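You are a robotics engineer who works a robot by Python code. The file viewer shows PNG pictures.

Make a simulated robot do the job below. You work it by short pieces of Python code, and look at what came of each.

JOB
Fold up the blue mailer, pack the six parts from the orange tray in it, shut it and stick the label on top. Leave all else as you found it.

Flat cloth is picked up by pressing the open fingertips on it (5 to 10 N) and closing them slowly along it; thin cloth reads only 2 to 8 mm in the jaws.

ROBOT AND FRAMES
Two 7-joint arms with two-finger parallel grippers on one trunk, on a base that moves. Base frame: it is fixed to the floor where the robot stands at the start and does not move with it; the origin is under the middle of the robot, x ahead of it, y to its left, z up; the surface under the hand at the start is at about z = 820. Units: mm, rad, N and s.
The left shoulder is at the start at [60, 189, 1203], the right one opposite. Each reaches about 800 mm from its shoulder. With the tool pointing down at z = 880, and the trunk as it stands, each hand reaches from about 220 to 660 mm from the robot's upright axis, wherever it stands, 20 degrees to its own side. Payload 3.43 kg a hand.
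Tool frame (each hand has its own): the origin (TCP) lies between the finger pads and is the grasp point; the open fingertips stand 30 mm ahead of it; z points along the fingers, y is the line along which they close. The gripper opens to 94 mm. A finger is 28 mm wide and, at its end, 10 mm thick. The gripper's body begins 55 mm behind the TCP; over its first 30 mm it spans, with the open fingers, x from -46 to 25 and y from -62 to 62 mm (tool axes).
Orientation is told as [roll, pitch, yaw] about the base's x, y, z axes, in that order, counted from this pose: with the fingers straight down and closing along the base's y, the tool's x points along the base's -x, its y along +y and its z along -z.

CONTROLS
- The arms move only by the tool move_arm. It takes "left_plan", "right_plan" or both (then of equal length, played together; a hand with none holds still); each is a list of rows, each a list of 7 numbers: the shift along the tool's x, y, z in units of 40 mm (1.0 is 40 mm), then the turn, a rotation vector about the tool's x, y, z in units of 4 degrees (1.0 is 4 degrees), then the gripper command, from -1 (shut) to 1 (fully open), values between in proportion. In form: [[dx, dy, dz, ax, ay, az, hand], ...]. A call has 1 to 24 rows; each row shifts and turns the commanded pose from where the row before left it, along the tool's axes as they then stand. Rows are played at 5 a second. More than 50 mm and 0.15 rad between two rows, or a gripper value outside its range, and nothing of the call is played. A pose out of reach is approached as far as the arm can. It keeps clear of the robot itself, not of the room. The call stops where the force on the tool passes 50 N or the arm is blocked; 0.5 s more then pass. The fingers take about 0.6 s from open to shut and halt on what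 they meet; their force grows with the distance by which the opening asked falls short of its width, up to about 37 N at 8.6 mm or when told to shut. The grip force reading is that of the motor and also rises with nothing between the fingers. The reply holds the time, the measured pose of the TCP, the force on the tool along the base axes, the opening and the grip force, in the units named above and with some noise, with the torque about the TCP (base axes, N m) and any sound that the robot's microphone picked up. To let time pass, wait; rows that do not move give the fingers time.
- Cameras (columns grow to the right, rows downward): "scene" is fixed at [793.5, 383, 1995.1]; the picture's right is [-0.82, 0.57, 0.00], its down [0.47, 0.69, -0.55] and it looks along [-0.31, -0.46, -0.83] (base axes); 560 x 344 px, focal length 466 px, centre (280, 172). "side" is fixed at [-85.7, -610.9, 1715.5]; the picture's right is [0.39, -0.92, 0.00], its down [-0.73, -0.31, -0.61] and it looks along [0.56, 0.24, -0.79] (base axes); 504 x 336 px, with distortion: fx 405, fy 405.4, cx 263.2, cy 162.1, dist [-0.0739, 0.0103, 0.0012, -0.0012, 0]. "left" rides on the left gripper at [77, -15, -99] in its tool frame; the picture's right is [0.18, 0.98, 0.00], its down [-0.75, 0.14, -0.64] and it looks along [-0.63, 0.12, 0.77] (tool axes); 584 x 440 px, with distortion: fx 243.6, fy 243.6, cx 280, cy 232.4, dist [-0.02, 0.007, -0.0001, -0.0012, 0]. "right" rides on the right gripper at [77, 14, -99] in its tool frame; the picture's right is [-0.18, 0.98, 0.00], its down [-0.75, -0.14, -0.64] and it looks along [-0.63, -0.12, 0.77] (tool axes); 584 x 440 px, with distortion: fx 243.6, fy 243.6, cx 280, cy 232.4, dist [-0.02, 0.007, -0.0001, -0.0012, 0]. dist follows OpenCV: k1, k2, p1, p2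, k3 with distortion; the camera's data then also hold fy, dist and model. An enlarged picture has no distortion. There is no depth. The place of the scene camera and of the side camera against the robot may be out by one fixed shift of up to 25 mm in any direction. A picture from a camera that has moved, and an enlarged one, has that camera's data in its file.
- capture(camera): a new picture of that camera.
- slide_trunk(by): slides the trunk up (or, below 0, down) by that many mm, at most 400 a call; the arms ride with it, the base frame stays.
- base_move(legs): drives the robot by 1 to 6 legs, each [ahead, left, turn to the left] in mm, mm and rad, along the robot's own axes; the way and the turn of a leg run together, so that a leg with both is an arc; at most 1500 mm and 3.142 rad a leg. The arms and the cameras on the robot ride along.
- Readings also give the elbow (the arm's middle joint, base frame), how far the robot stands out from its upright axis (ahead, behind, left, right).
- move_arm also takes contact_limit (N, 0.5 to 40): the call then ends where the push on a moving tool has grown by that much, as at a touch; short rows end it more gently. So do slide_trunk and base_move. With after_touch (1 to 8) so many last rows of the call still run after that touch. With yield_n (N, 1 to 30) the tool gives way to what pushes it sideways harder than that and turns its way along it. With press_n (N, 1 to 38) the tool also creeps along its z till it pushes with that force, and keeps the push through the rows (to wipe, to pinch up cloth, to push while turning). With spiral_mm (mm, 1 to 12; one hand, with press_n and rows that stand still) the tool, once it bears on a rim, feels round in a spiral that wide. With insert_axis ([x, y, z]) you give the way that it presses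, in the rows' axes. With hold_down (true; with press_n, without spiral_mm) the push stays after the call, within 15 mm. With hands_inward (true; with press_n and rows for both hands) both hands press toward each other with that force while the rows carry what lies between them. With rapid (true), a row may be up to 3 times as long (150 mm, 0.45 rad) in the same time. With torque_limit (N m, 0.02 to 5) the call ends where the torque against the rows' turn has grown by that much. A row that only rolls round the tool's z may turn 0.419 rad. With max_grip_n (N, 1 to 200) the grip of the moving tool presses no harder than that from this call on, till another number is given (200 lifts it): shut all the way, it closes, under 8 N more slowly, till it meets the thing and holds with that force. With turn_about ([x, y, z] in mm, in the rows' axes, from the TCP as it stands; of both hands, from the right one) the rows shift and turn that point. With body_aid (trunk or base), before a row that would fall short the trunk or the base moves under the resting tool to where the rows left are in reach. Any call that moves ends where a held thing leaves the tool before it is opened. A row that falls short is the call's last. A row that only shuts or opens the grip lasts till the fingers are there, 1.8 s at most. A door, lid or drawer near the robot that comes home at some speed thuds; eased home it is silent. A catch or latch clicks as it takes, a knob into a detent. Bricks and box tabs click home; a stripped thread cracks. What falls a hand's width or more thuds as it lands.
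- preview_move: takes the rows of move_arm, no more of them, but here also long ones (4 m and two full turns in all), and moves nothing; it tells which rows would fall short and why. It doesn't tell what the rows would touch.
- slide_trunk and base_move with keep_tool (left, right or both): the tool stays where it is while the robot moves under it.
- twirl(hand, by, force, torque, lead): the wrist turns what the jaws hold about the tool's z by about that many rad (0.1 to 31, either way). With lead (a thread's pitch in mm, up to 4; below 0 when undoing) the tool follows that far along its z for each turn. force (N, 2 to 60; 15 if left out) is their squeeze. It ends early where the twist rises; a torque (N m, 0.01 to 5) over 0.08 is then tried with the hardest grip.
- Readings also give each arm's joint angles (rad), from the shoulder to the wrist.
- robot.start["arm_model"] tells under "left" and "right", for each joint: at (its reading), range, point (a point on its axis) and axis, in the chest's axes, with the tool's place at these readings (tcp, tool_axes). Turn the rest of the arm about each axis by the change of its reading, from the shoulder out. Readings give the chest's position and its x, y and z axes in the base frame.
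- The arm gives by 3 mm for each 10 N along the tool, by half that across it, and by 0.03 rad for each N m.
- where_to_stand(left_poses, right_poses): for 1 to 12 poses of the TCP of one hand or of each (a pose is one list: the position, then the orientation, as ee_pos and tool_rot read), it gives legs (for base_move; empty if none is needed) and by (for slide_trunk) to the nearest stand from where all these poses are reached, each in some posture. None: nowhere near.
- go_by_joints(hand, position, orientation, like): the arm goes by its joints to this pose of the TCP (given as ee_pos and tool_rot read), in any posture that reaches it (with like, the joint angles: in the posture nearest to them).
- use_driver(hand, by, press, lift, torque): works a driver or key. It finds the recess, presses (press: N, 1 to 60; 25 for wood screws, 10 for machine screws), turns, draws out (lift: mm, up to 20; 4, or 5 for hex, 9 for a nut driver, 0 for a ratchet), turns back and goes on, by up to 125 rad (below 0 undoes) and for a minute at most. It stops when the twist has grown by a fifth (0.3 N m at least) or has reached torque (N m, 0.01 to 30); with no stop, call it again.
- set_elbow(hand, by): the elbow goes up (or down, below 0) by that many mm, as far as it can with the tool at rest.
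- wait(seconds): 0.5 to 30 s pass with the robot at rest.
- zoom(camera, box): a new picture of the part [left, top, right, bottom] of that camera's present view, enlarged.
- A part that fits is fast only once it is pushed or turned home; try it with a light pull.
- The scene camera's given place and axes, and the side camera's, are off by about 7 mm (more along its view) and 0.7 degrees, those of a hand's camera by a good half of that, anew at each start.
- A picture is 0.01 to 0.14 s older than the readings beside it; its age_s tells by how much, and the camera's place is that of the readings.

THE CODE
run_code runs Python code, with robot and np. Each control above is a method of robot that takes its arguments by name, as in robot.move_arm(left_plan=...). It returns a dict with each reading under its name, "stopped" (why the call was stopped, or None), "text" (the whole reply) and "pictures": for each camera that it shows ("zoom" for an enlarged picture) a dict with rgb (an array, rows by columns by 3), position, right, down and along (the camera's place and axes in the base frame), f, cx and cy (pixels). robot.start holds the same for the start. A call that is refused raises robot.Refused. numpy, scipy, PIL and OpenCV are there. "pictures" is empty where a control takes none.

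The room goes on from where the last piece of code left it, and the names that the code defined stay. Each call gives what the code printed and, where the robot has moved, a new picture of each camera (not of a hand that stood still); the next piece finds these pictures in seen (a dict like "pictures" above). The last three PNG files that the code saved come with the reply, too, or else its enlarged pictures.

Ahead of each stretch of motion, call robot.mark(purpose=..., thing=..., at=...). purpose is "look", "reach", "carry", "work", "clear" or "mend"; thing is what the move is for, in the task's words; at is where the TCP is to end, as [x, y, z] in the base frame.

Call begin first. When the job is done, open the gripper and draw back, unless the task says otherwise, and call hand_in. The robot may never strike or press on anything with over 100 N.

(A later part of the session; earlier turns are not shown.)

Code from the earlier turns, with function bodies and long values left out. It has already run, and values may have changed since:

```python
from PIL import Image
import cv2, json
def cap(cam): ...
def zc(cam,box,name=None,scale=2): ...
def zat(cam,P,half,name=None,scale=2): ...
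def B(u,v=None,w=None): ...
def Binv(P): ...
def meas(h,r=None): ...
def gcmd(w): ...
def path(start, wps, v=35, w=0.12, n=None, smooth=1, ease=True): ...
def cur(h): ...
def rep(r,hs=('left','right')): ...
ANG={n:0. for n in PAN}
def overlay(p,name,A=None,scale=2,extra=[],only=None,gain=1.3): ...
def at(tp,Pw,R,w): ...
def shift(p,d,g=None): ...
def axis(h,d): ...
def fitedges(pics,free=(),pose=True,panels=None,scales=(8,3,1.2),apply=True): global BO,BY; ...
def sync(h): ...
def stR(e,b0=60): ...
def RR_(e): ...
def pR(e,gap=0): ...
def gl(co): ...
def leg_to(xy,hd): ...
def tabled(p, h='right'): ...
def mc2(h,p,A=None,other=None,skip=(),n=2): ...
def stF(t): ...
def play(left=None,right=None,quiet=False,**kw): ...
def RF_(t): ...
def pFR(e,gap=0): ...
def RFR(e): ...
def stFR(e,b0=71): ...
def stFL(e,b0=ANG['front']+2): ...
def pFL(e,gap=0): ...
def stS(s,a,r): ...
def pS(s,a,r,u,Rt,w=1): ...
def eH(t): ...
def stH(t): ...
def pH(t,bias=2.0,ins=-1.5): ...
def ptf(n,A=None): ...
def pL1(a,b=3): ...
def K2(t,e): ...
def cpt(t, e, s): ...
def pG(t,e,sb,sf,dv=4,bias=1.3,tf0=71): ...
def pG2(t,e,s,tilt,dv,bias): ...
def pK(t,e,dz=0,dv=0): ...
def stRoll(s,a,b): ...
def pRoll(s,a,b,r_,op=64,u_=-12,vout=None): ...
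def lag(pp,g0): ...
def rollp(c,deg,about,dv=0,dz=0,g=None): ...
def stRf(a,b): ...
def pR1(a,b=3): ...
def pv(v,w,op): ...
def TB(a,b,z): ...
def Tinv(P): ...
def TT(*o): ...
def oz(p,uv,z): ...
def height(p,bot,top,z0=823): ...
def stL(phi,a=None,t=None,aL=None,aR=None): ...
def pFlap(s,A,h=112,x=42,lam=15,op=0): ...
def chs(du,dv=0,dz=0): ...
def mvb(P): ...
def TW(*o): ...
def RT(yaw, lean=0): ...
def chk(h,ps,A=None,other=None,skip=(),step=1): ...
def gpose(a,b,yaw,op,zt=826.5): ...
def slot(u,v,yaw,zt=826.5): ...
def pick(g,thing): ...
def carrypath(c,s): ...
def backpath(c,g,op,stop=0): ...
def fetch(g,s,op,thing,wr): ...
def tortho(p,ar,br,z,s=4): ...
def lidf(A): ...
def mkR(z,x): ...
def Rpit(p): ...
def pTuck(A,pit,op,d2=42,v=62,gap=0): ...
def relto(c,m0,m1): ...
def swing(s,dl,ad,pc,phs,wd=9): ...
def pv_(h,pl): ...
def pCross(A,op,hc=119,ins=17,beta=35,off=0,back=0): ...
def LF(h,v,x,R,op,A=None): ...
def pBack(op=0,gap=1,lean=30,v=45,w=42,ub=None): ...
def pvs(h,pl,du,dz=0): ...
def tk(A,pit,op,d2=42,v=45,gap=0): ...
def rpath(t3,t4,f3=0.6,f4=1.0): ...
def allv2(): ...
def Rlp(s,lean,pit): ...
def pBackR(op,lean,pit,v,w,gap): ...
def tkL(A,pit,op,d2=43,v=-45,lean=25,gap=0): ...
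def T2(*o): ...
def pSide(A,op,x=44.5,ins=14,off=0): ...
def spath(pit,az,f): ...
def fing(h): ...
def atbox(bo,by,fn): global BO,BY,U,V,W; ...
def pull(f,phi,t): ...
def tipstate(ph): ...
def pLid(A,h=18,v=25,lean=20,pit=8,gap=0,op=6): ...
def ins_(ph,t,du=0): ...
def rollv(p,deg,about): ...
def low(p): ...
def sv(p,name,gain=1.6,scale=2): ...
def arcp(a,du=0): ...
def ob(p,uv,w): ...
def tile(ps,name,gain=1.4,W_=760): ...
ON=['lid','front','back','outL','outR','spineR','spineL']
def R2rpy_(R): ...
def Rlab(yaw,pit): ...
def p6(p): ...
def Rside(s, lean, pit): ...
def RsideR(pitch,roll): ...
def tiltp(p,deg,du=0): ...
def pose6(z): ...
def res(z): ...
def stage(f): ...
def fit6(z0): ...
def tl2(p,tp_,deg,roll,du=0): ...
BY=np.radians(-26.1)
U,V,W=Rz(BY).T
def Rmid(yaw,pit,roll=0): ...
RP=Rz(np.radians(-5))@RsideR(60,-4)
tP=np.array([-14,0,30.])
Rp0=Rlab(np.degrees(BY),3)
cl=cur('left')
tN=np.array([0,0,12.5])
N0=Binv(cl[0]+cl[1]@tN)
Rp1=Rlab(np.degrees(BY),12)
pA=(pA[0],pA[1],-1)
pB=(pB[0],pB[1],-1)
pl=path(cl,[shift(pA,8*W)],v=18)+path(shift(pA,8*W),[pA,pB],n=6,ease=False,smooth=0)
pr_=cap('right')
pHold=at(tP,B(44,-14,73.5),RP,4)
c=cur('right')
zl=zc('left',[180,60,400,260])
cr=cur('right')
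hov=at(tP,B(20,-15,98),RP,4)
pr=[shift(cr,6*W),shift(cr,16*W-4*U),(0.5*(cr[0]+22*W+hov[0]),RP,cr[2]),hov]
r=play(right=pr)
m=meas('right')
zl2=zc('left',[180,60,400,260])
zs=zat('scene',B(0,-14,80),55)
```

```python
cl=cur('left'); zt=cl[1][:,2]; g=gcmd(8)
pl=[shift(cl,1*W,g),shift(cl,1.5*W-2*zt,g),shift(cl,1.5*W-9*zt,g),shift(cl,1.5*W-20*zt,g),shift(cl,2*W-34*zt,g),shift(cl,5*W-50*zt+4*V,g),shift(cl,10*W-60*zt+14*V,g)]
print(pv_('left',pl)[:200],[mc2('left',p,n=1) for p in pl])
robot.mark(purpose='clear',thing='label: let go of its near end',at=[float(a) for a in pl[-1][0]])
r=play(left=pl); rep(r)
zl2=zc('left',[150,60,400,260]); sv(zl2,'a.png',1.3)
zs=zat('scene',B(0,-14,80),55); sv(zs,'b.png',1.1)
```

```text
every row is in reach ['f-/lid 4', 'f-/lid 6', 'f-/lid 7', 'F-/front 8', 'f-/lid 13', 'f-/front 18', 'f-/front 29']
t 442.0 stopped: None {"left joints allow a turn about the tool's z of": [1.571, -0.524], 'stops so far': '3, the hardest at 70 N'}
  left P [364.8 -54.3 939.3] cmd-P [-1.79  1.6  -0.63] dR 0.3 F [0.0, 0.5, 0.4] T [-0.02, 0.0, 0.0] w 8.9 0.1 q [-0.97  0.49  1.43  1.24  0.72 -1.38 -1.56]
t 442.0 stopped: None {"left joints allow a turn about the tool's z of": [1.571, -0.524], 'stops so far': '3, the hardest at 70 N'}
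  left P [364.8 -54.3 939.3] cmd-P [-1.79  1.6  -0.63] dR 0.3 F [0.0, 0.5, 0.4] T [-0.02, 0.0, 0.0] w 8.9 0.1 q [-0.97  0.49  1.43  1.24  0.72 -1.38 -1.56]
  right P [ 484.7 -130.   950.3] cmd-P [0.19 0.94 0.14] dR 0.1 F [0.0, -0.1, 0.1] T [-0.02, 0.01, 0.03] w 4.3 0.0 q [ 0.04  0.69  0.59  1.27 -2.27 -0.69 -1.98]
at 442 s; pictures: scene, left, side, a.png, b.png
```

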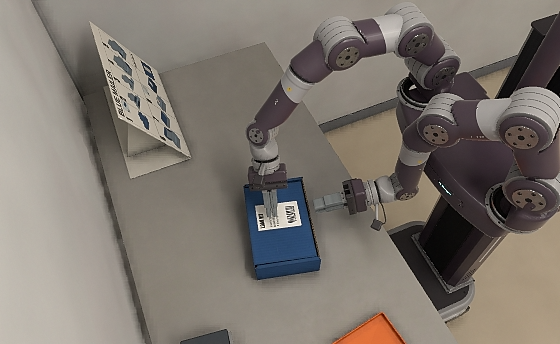

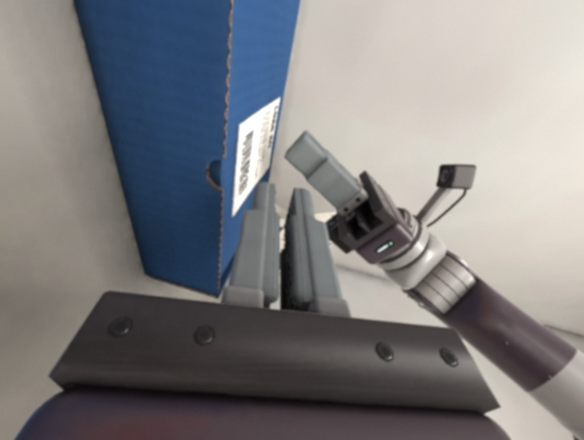

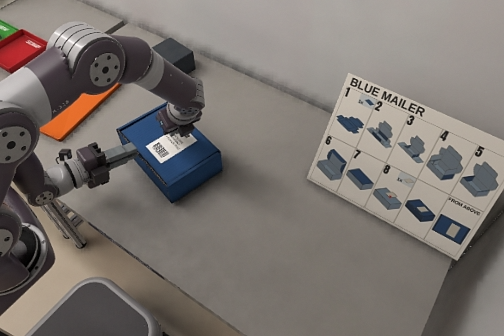

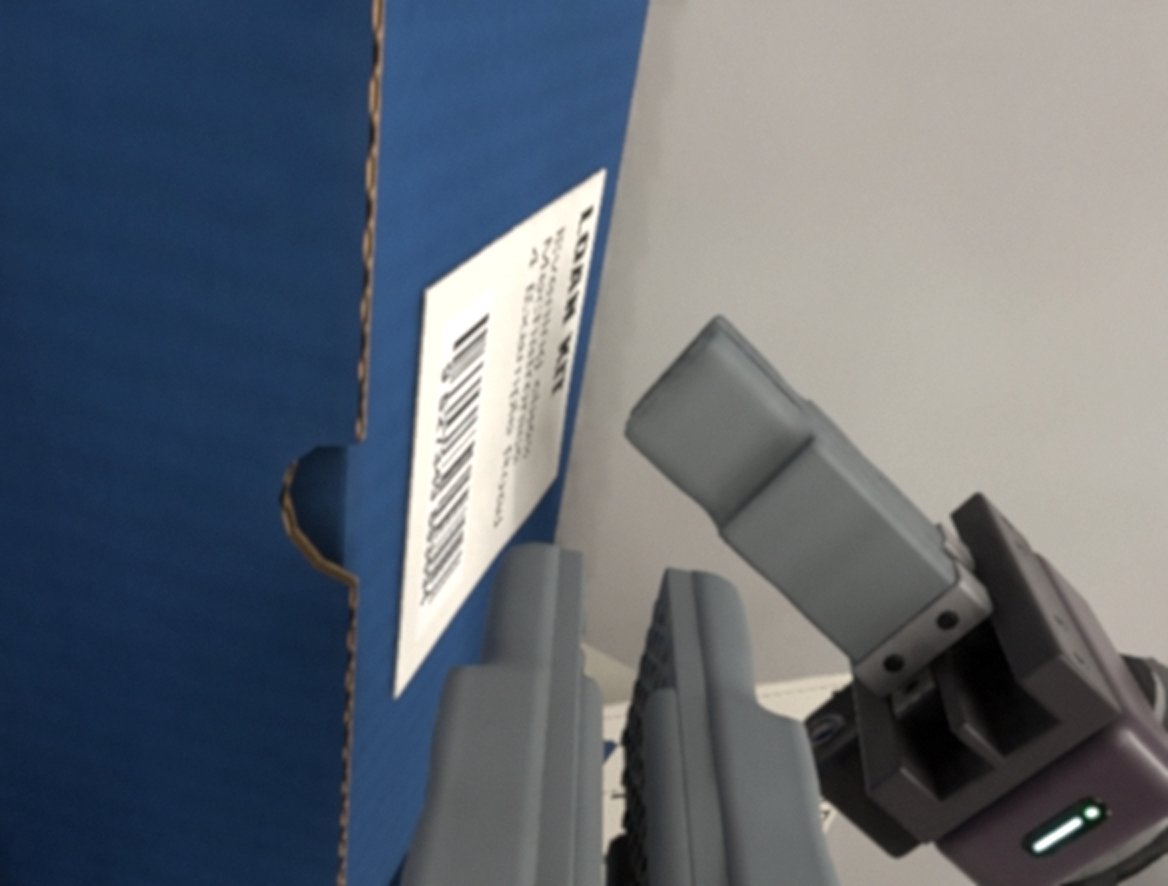

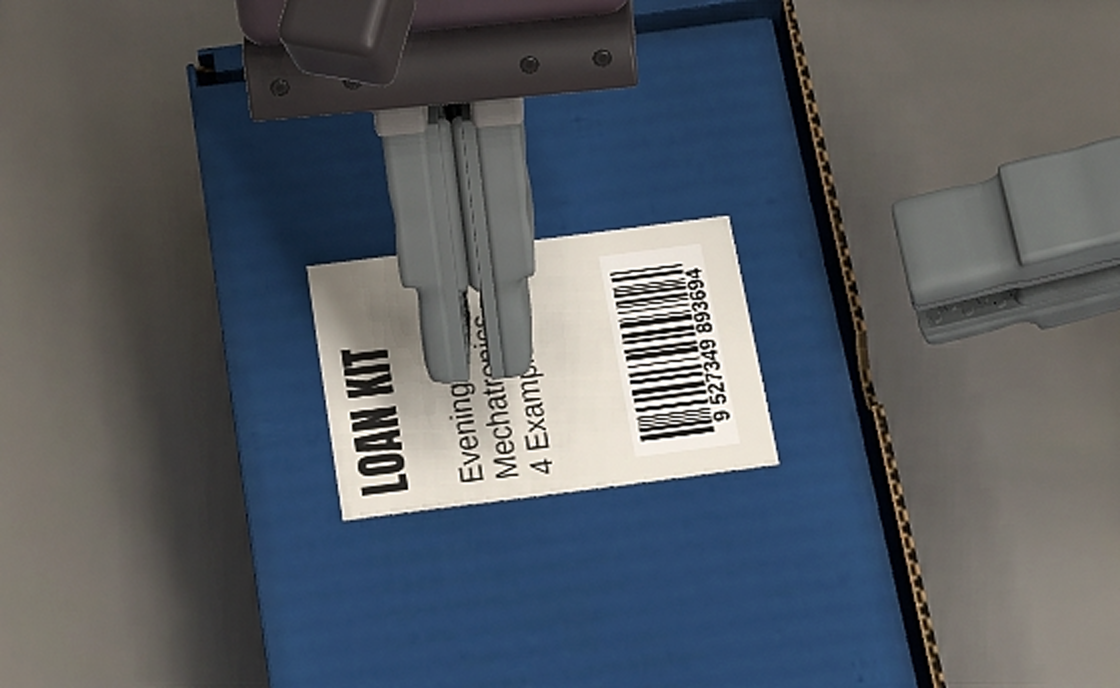

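```python
print([ob(zs,a,72.5).tolist() for a in [(342,520),(306,266),(729,215),(778,464)]])
def dab(u,v,wl,name,via=None):
    cr=cur('right'); p=at(tP,B(u,v,wl),RP,4)
    pr=path(cr,(via or [])+[shift(p,6.5*W)],v=16)
    chk('right',pr+[p],None,cur('left'),skip=('lid',))
    robot.mark(purpose='work',thing='label: press its '+name+' onto the lid',at=[float(a) for a in p[0]])
    r=play(right=pr,quiet=True); sync('right'); c=cur('right'); h=Binv(c[0]+c[1]@tP)[2]-wl; print('gap',round(h,1))
    r=play(right=[shift(c,-0.5*h*W),shift(c,-h*W),shift(c,-(h+1)*W),shift(c,-(h+1)*W),shift(c,-(h+1)*W),shift(c,-(h+1)*W)],press_n=10,insert_axis=axis('right',[0,0,-1]))
    m=meas('right'); print(Binv(m[0]+m[1]@tP))
dab(4,-13,72.3,'middle')
c=cur('right'); p2=at(tP,B(-34,-13,71.5),RP,4)
dab(-34,-13,71.3,'near end',via=[shift(c,11*W-2*U),shift(p2,14*W+8*U)])
zl2=zc('left',[150,60,400,260]); sv(zl2,'a.png',1.3)
zs=zat('scene',B(0,-14,80),55); sv(zs,'b.png',1.1)
```

```text
[[61.3, 23.2, 72.5], [61.4, -53.1, 72.5], [-52.3, -51.1, 72.5], [-52.1, 24.7, 72.5]]
right clearances {'hands': (61.0, 2)}
gap 4.6
t 444.2 stopped: None {'left_mean force': [-0.16, 0.21, -0.13], 'right_mean force': [-1.08, 1.55, 12.12], "right joints allow a turn about the tool's z of": [5.236, -1.047], 'stops so far': '3, the hardest at 70 N'}
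  right P [ 470.7 -120.3  927. ] cmd-P [-0.83 -0.38 -0.72] dR 0.3 F [-1.0, 1.6, 11.2] T [0.08, -0.02, -0.01] w 3.7 0.0 q [ 0.04  0.69  0.66  1.28 -2.18 -0.65 -2.08]
[  3.16 -13.38  72.03]
right clearances {'hands': (37.0, 5)}
gap 3.6
t 447.0 stopped: None {'left_mean force': [0.09, 0.23, 0.15], 'right_mean force': [-1.72, 0.07, 12.3], "right joints allow a turn about the tool's z of": [5.411, -1.222], 'stops so far': '3, the hardest at 70 N'}
  right P [ 439.4 -102.4  926.6] cmd-P [-1.86 -0.13 -1.3 ] dR 0.3 F [-1.4, 0.3, 10.1] T [-0.01, 0.02, -0.02] w 3.7 0.0 q [ 0.01  0.57  0.76  1.38 -2.07 -0.59 -2.18]
[-32.86 -11.4   71.6 ]
at 447 s; pictures: scene, right, side, a.png, b.png
```

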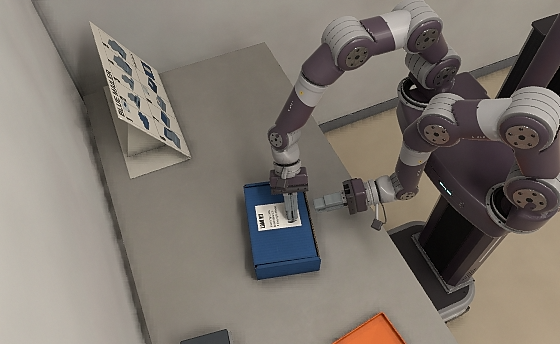

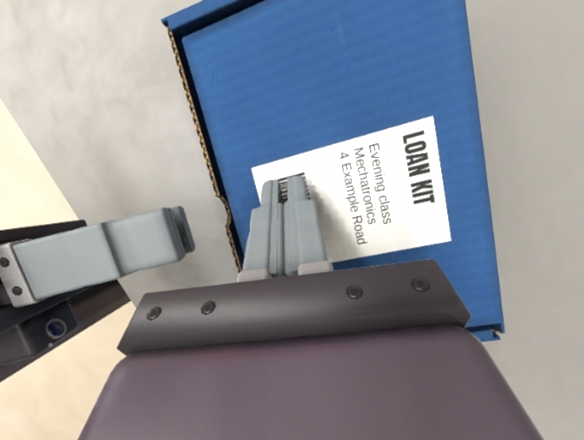

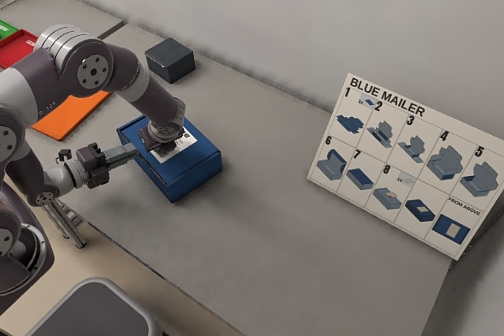

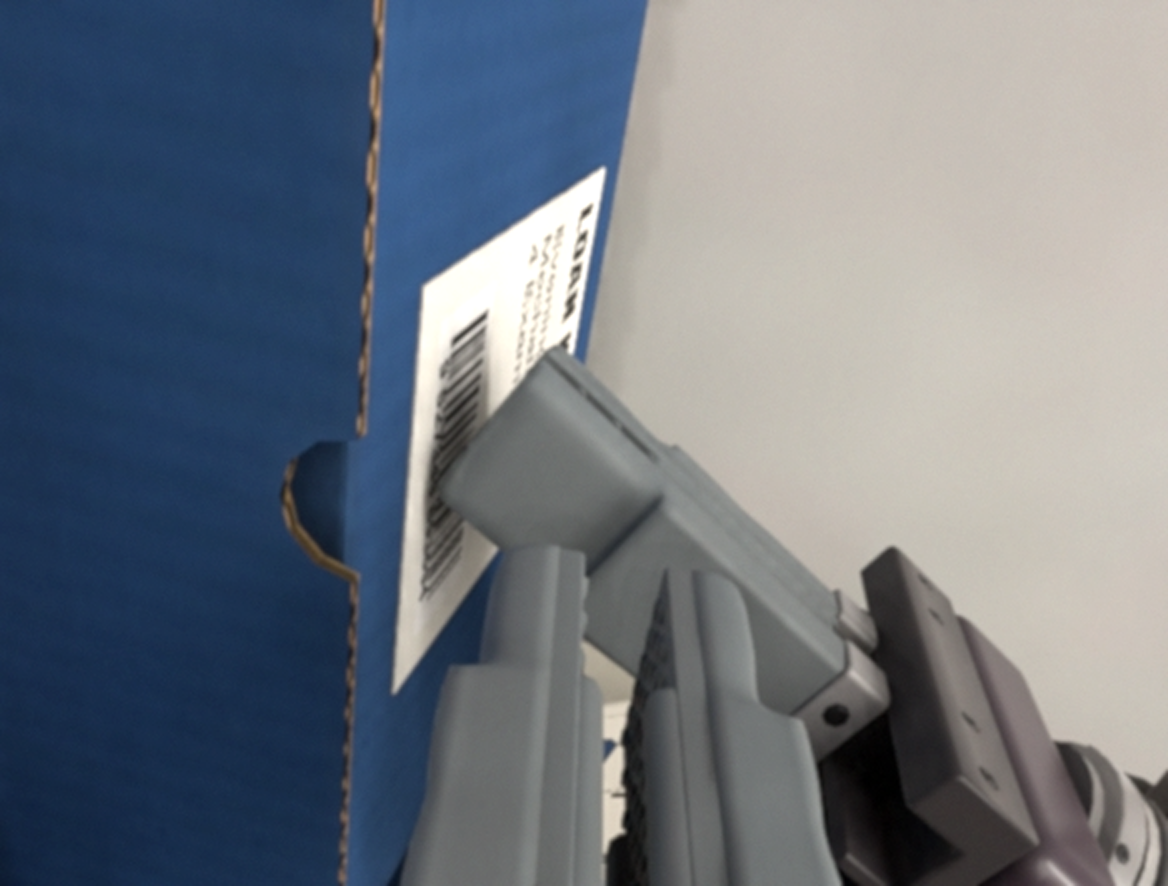

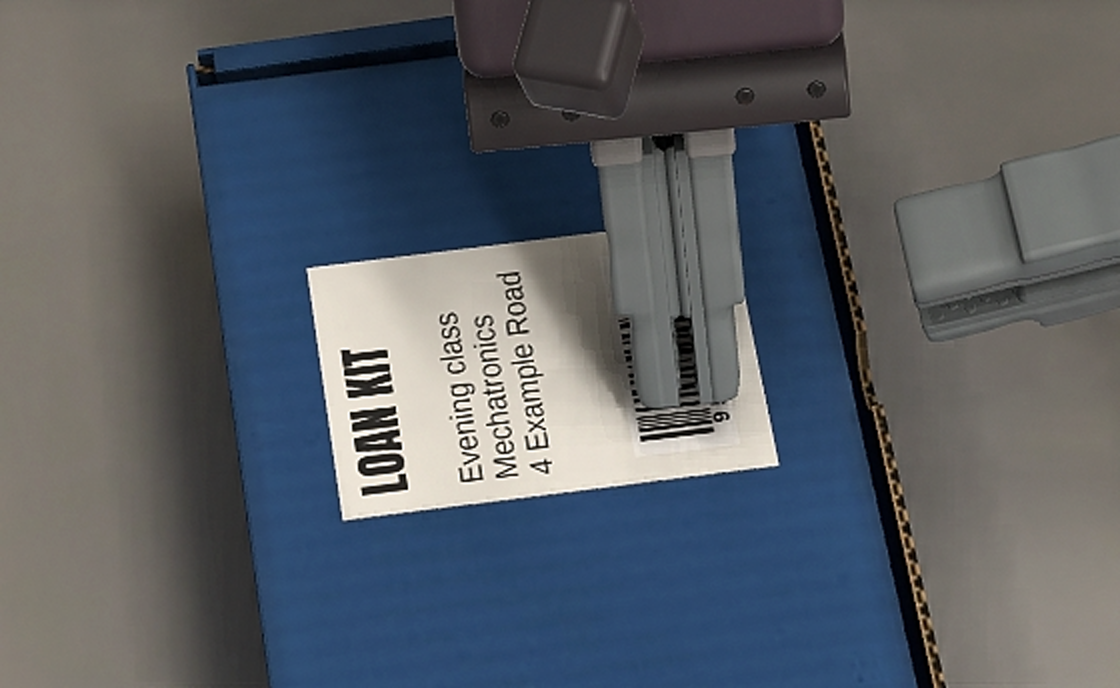

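```python
cl=cur('left'); cr=cur('right')
wl=[shift(cl,35*W+15*V-3*U,gcmd(10)),(B(-112,80,200),Rlab(np.degrees(BY),22),gcmd(70)),(B(-105,150,240),Rlab(np.degrees(BY),28),1)]
wr=[shift(cr,25*W-4*V,gcmd(4)),(B(-40,-85,190),RP,gcmd(60)),(B(-45,-170,240),RP,1)]
pl=path(cl,wl,n=10); pr=path(cr,wr,n=10)
print(pv_('left',pl)[:200],pv_('right',pr)[:200]); print([mc2('left',p,other=q,n=1) for p,q in zip(pl,pr)]); print([mc2('right',p,n=1) for p in pr])
```

```text
every row is in reach every row is in reach
['hands 43', 'hands 43', 'hands 49', 'hands 69', 'hands 101', 'hands 137', 'table 157', 'table 165', 'table 172', 'table 177']
['f+/lid 14', 'table 103', 'table 120', 'table 135', 'table 150', 'table 163', 'table 175', 'table 187', 'table 197', 'table 205']
at 447 s; pictures: scene, side
```

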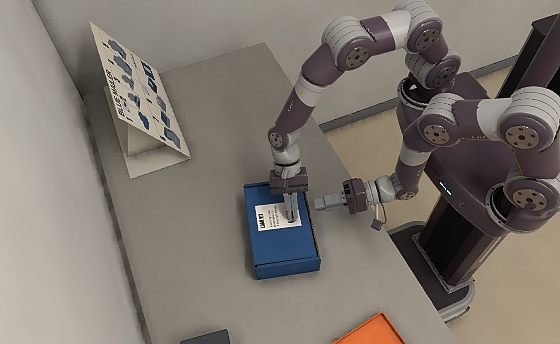

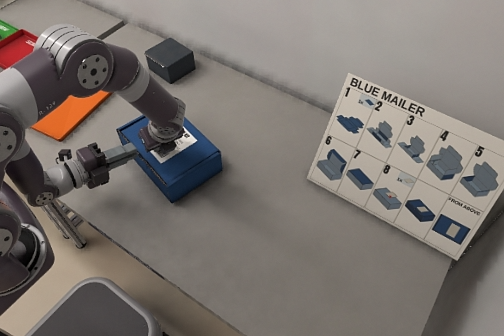

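```python
robot.mark(purpose='clear',thing='blue mailer with its label',at=[float(a) for a in pr[-1][0]])
r=play(left=pl,right=pr)
zb=zat('scene',B(0,0,60),85); za=zat('side',B(0,0,60),70)
overlay(zb,'a.png',only=ON,gain=1.2); sv(za,'b.png',1.2)
tile([zc('scene',[60,10,260,190]),zc('side',[0,20,220,160]),zc('scene',[160,280,440,344]),cap('right')],'c.png',1.1)
```

```text
t 450.2 stopped: None {"left joints allow a turn about the tool's z of": [1.396, -4.538], "right joints allow a turn about the tool's z of": [5.236, -0.873], 'stops so far': '3, the hardest at 70 N'}
  left P [ 446.7   77.4 1062.4] cmd-P [-1.7  0.5 -0.3] dR 0.4 F [-0.8, 0.1, 0.4] T [0.01, -0.02, 0.01] w 94.1 0.1 q [-0.28 -0.1   1.09  1.98  0.03 -0.92 -1.58]
  right P [ 355.5 -234.1 1058.3] cmd-P [ 2.6  -1.77  3.8 ] dR 0.6 F [-0.8, -0.6, 0.4] T [0.01, 0.01, -0.01] w 94.1 0.2 q [ 0.42  0.21  0.67  1.62 -2.45 -0.88 -2.14]
at 450 s; pictures: scene, right, left, side, a.png, b.png, c.png
```

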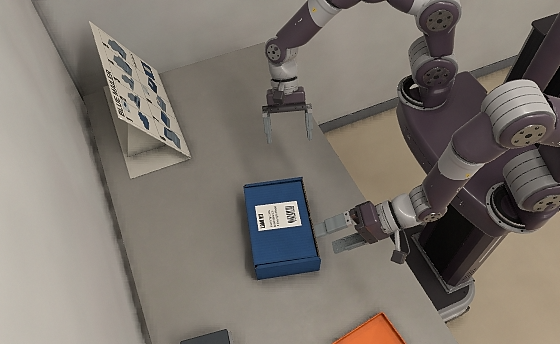

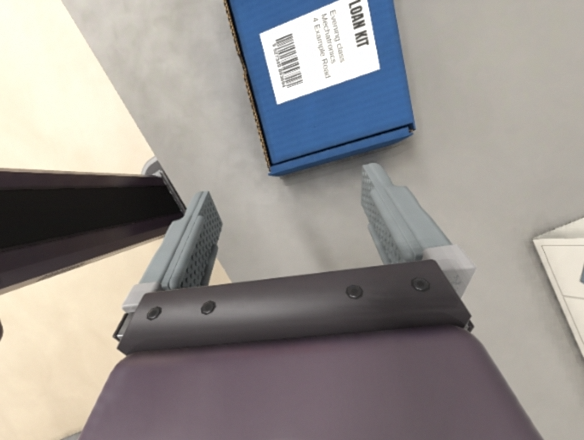

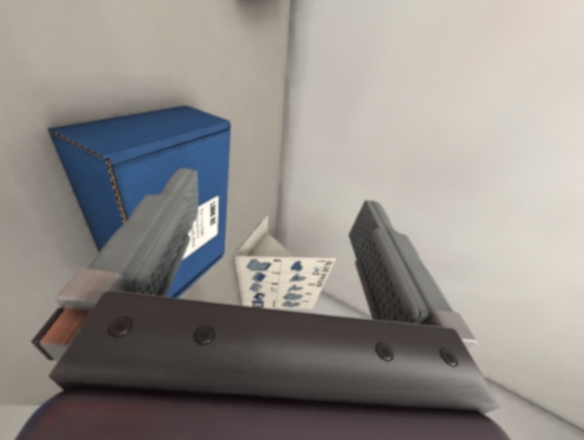

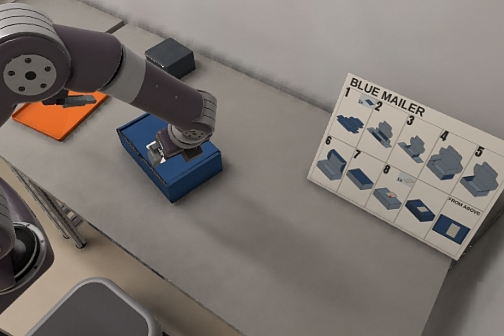

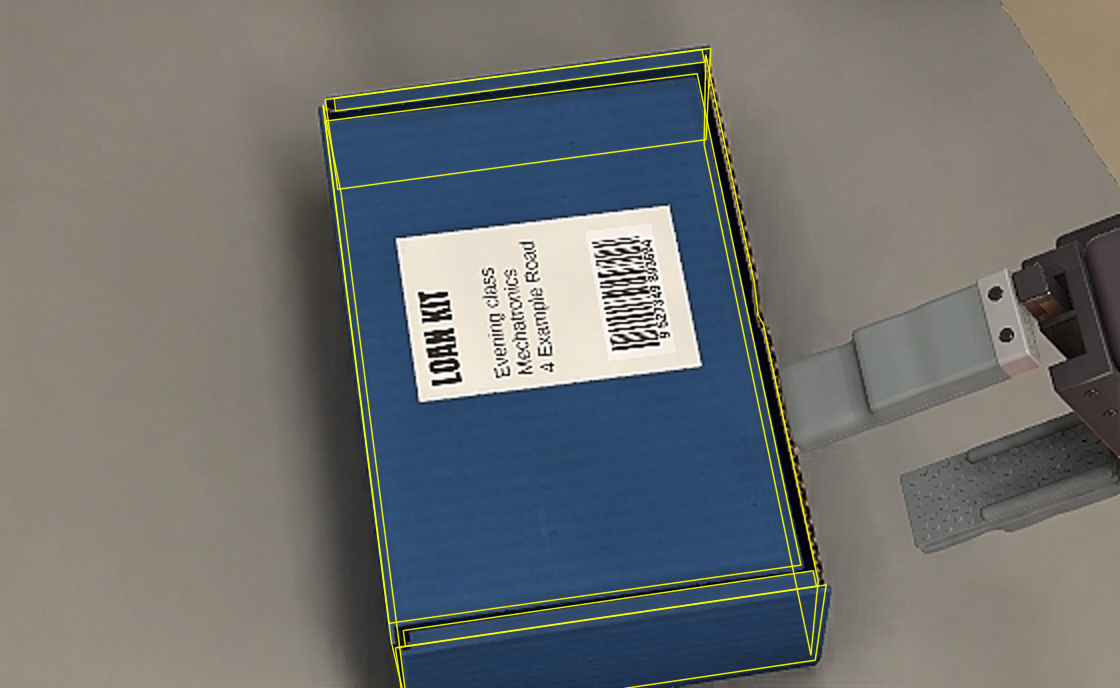

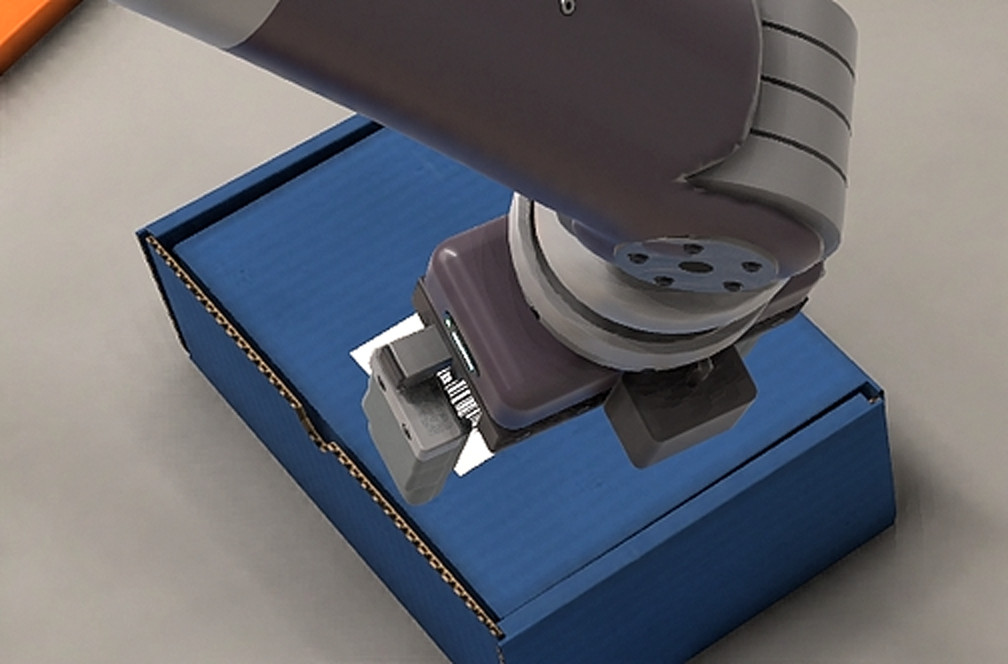

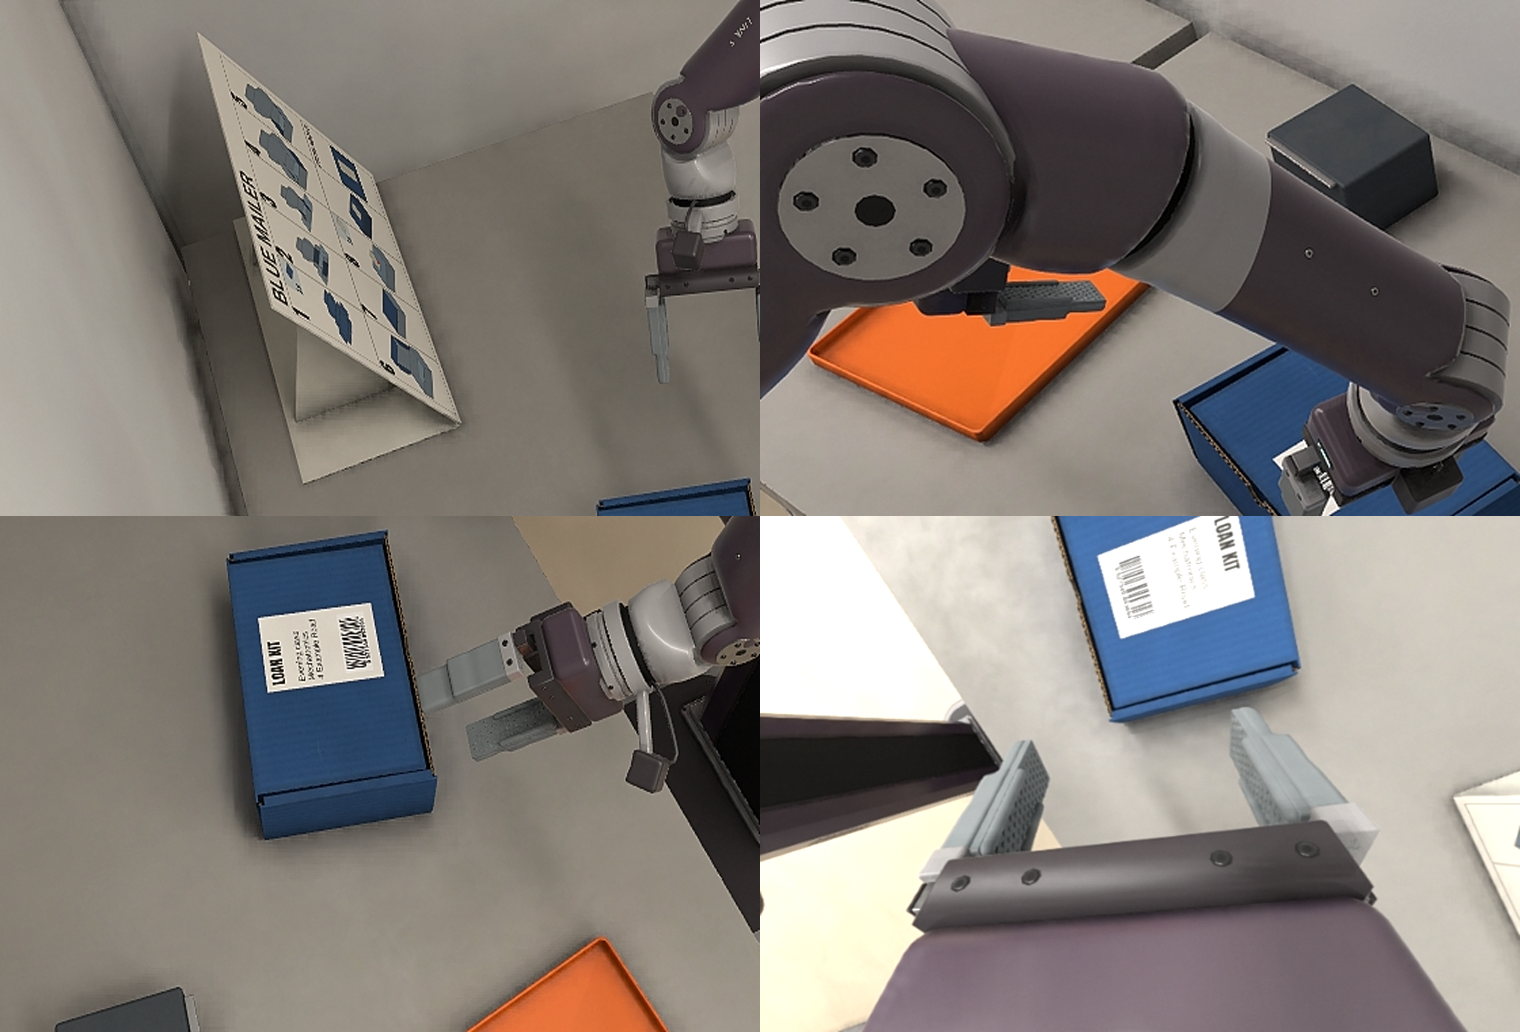

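```python
ims=[]
for cam in ('scene','side'):
    a=np.array(robot.start['pictures'][cam]['rgb']).astype(float); b=np.array(cap(cam)['rgb']).astype(float)
    im=np.stack([a.mean(2),b.mean(2),b.mean(2)],2); Image.fromarray(cv2.resize(np.clip(im*1.3,0,255).astype(np.uint8),None,fx=2.4,fy=2.4,interpolation=cv2.INTER_CUBIC)).save(('a' if cam=='scene' else 'b')+'.png')
ANG.update(dict(front=90.5,back=88,lid=93))
fitedges([zb,za,cap('right'),cap('left')],free=('front','back','lid'),scales=(1.2,0.8),apply=False)
```

```text
fit [ 473.56 -103.46  822.1 ] -25.83 {'front': np.float64(88.7), 'back': np.float64(90.7), 'lid': np.float64(88.5)} inliers 374 of 1815
at 450 s; pictures: a.png, b.png
```

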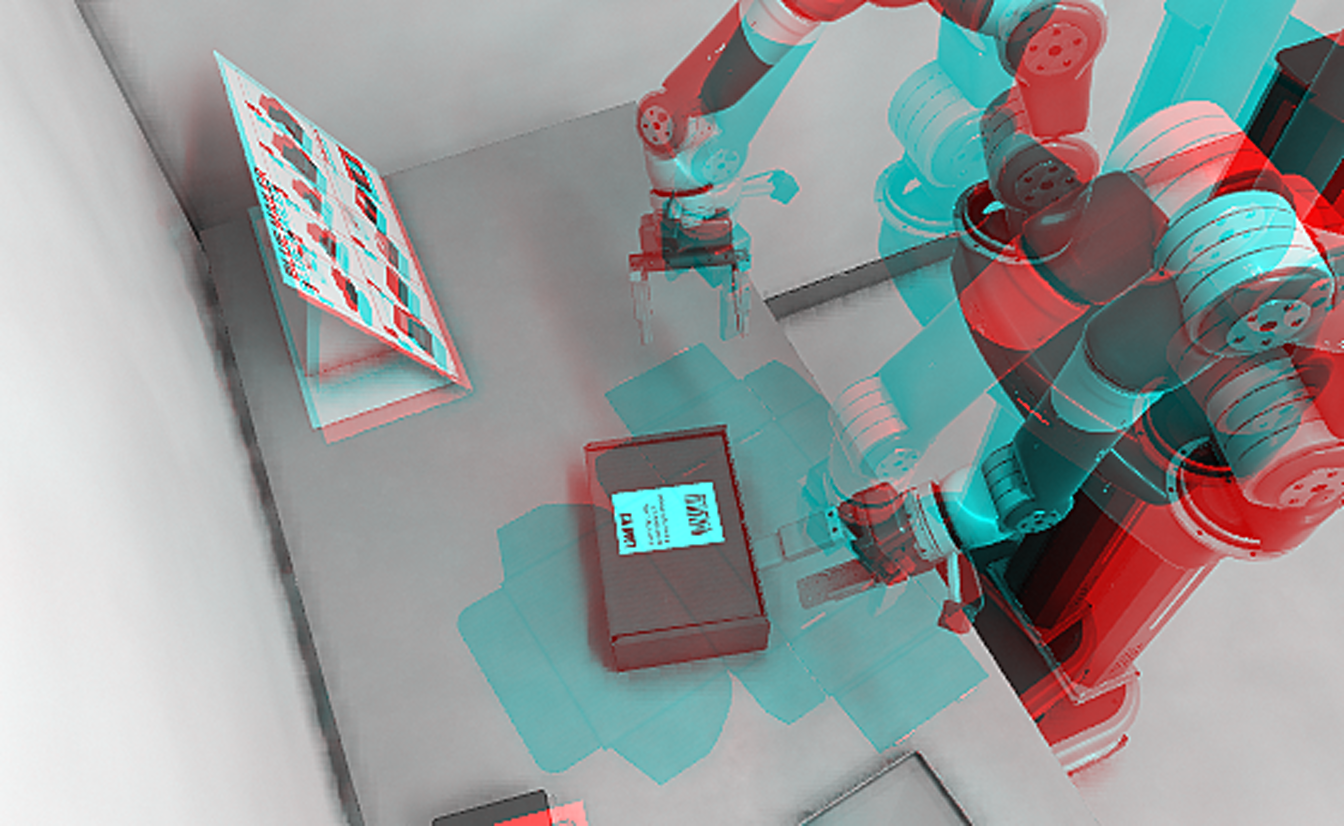

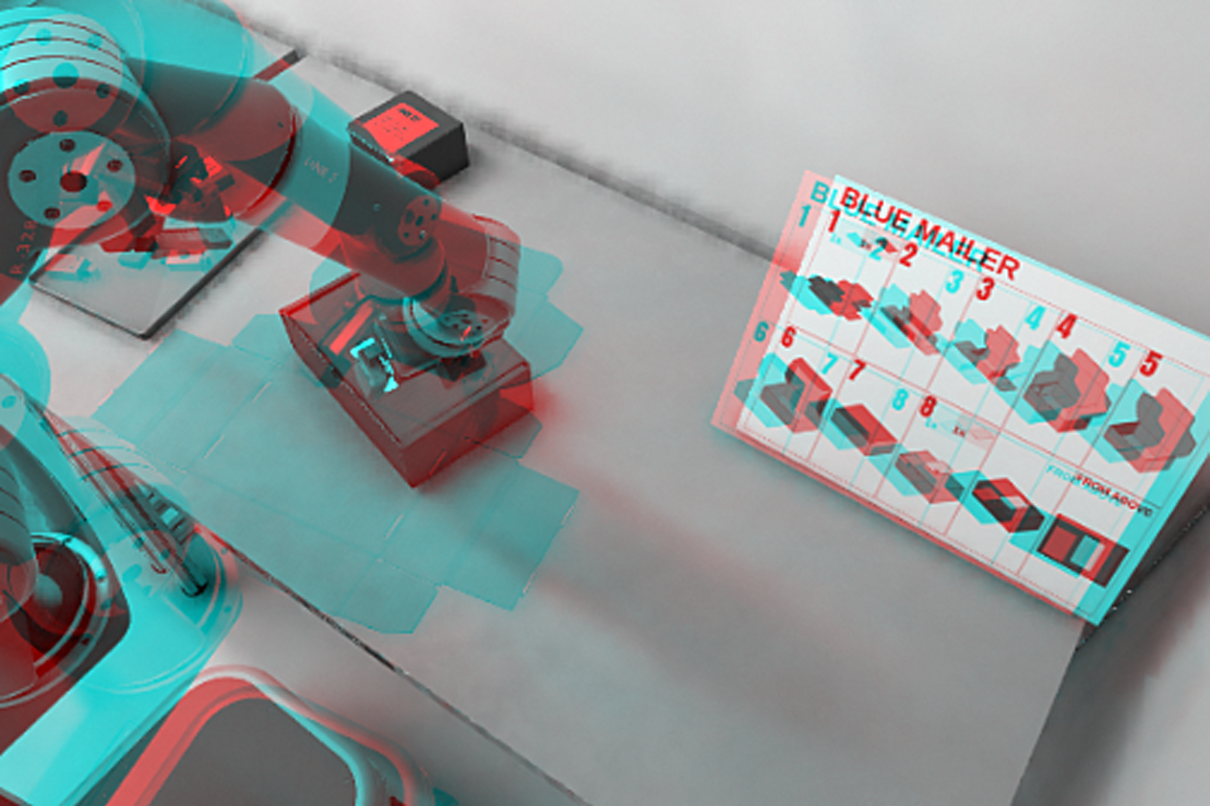

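Request:
hand_in()

```text
Handed in.
```

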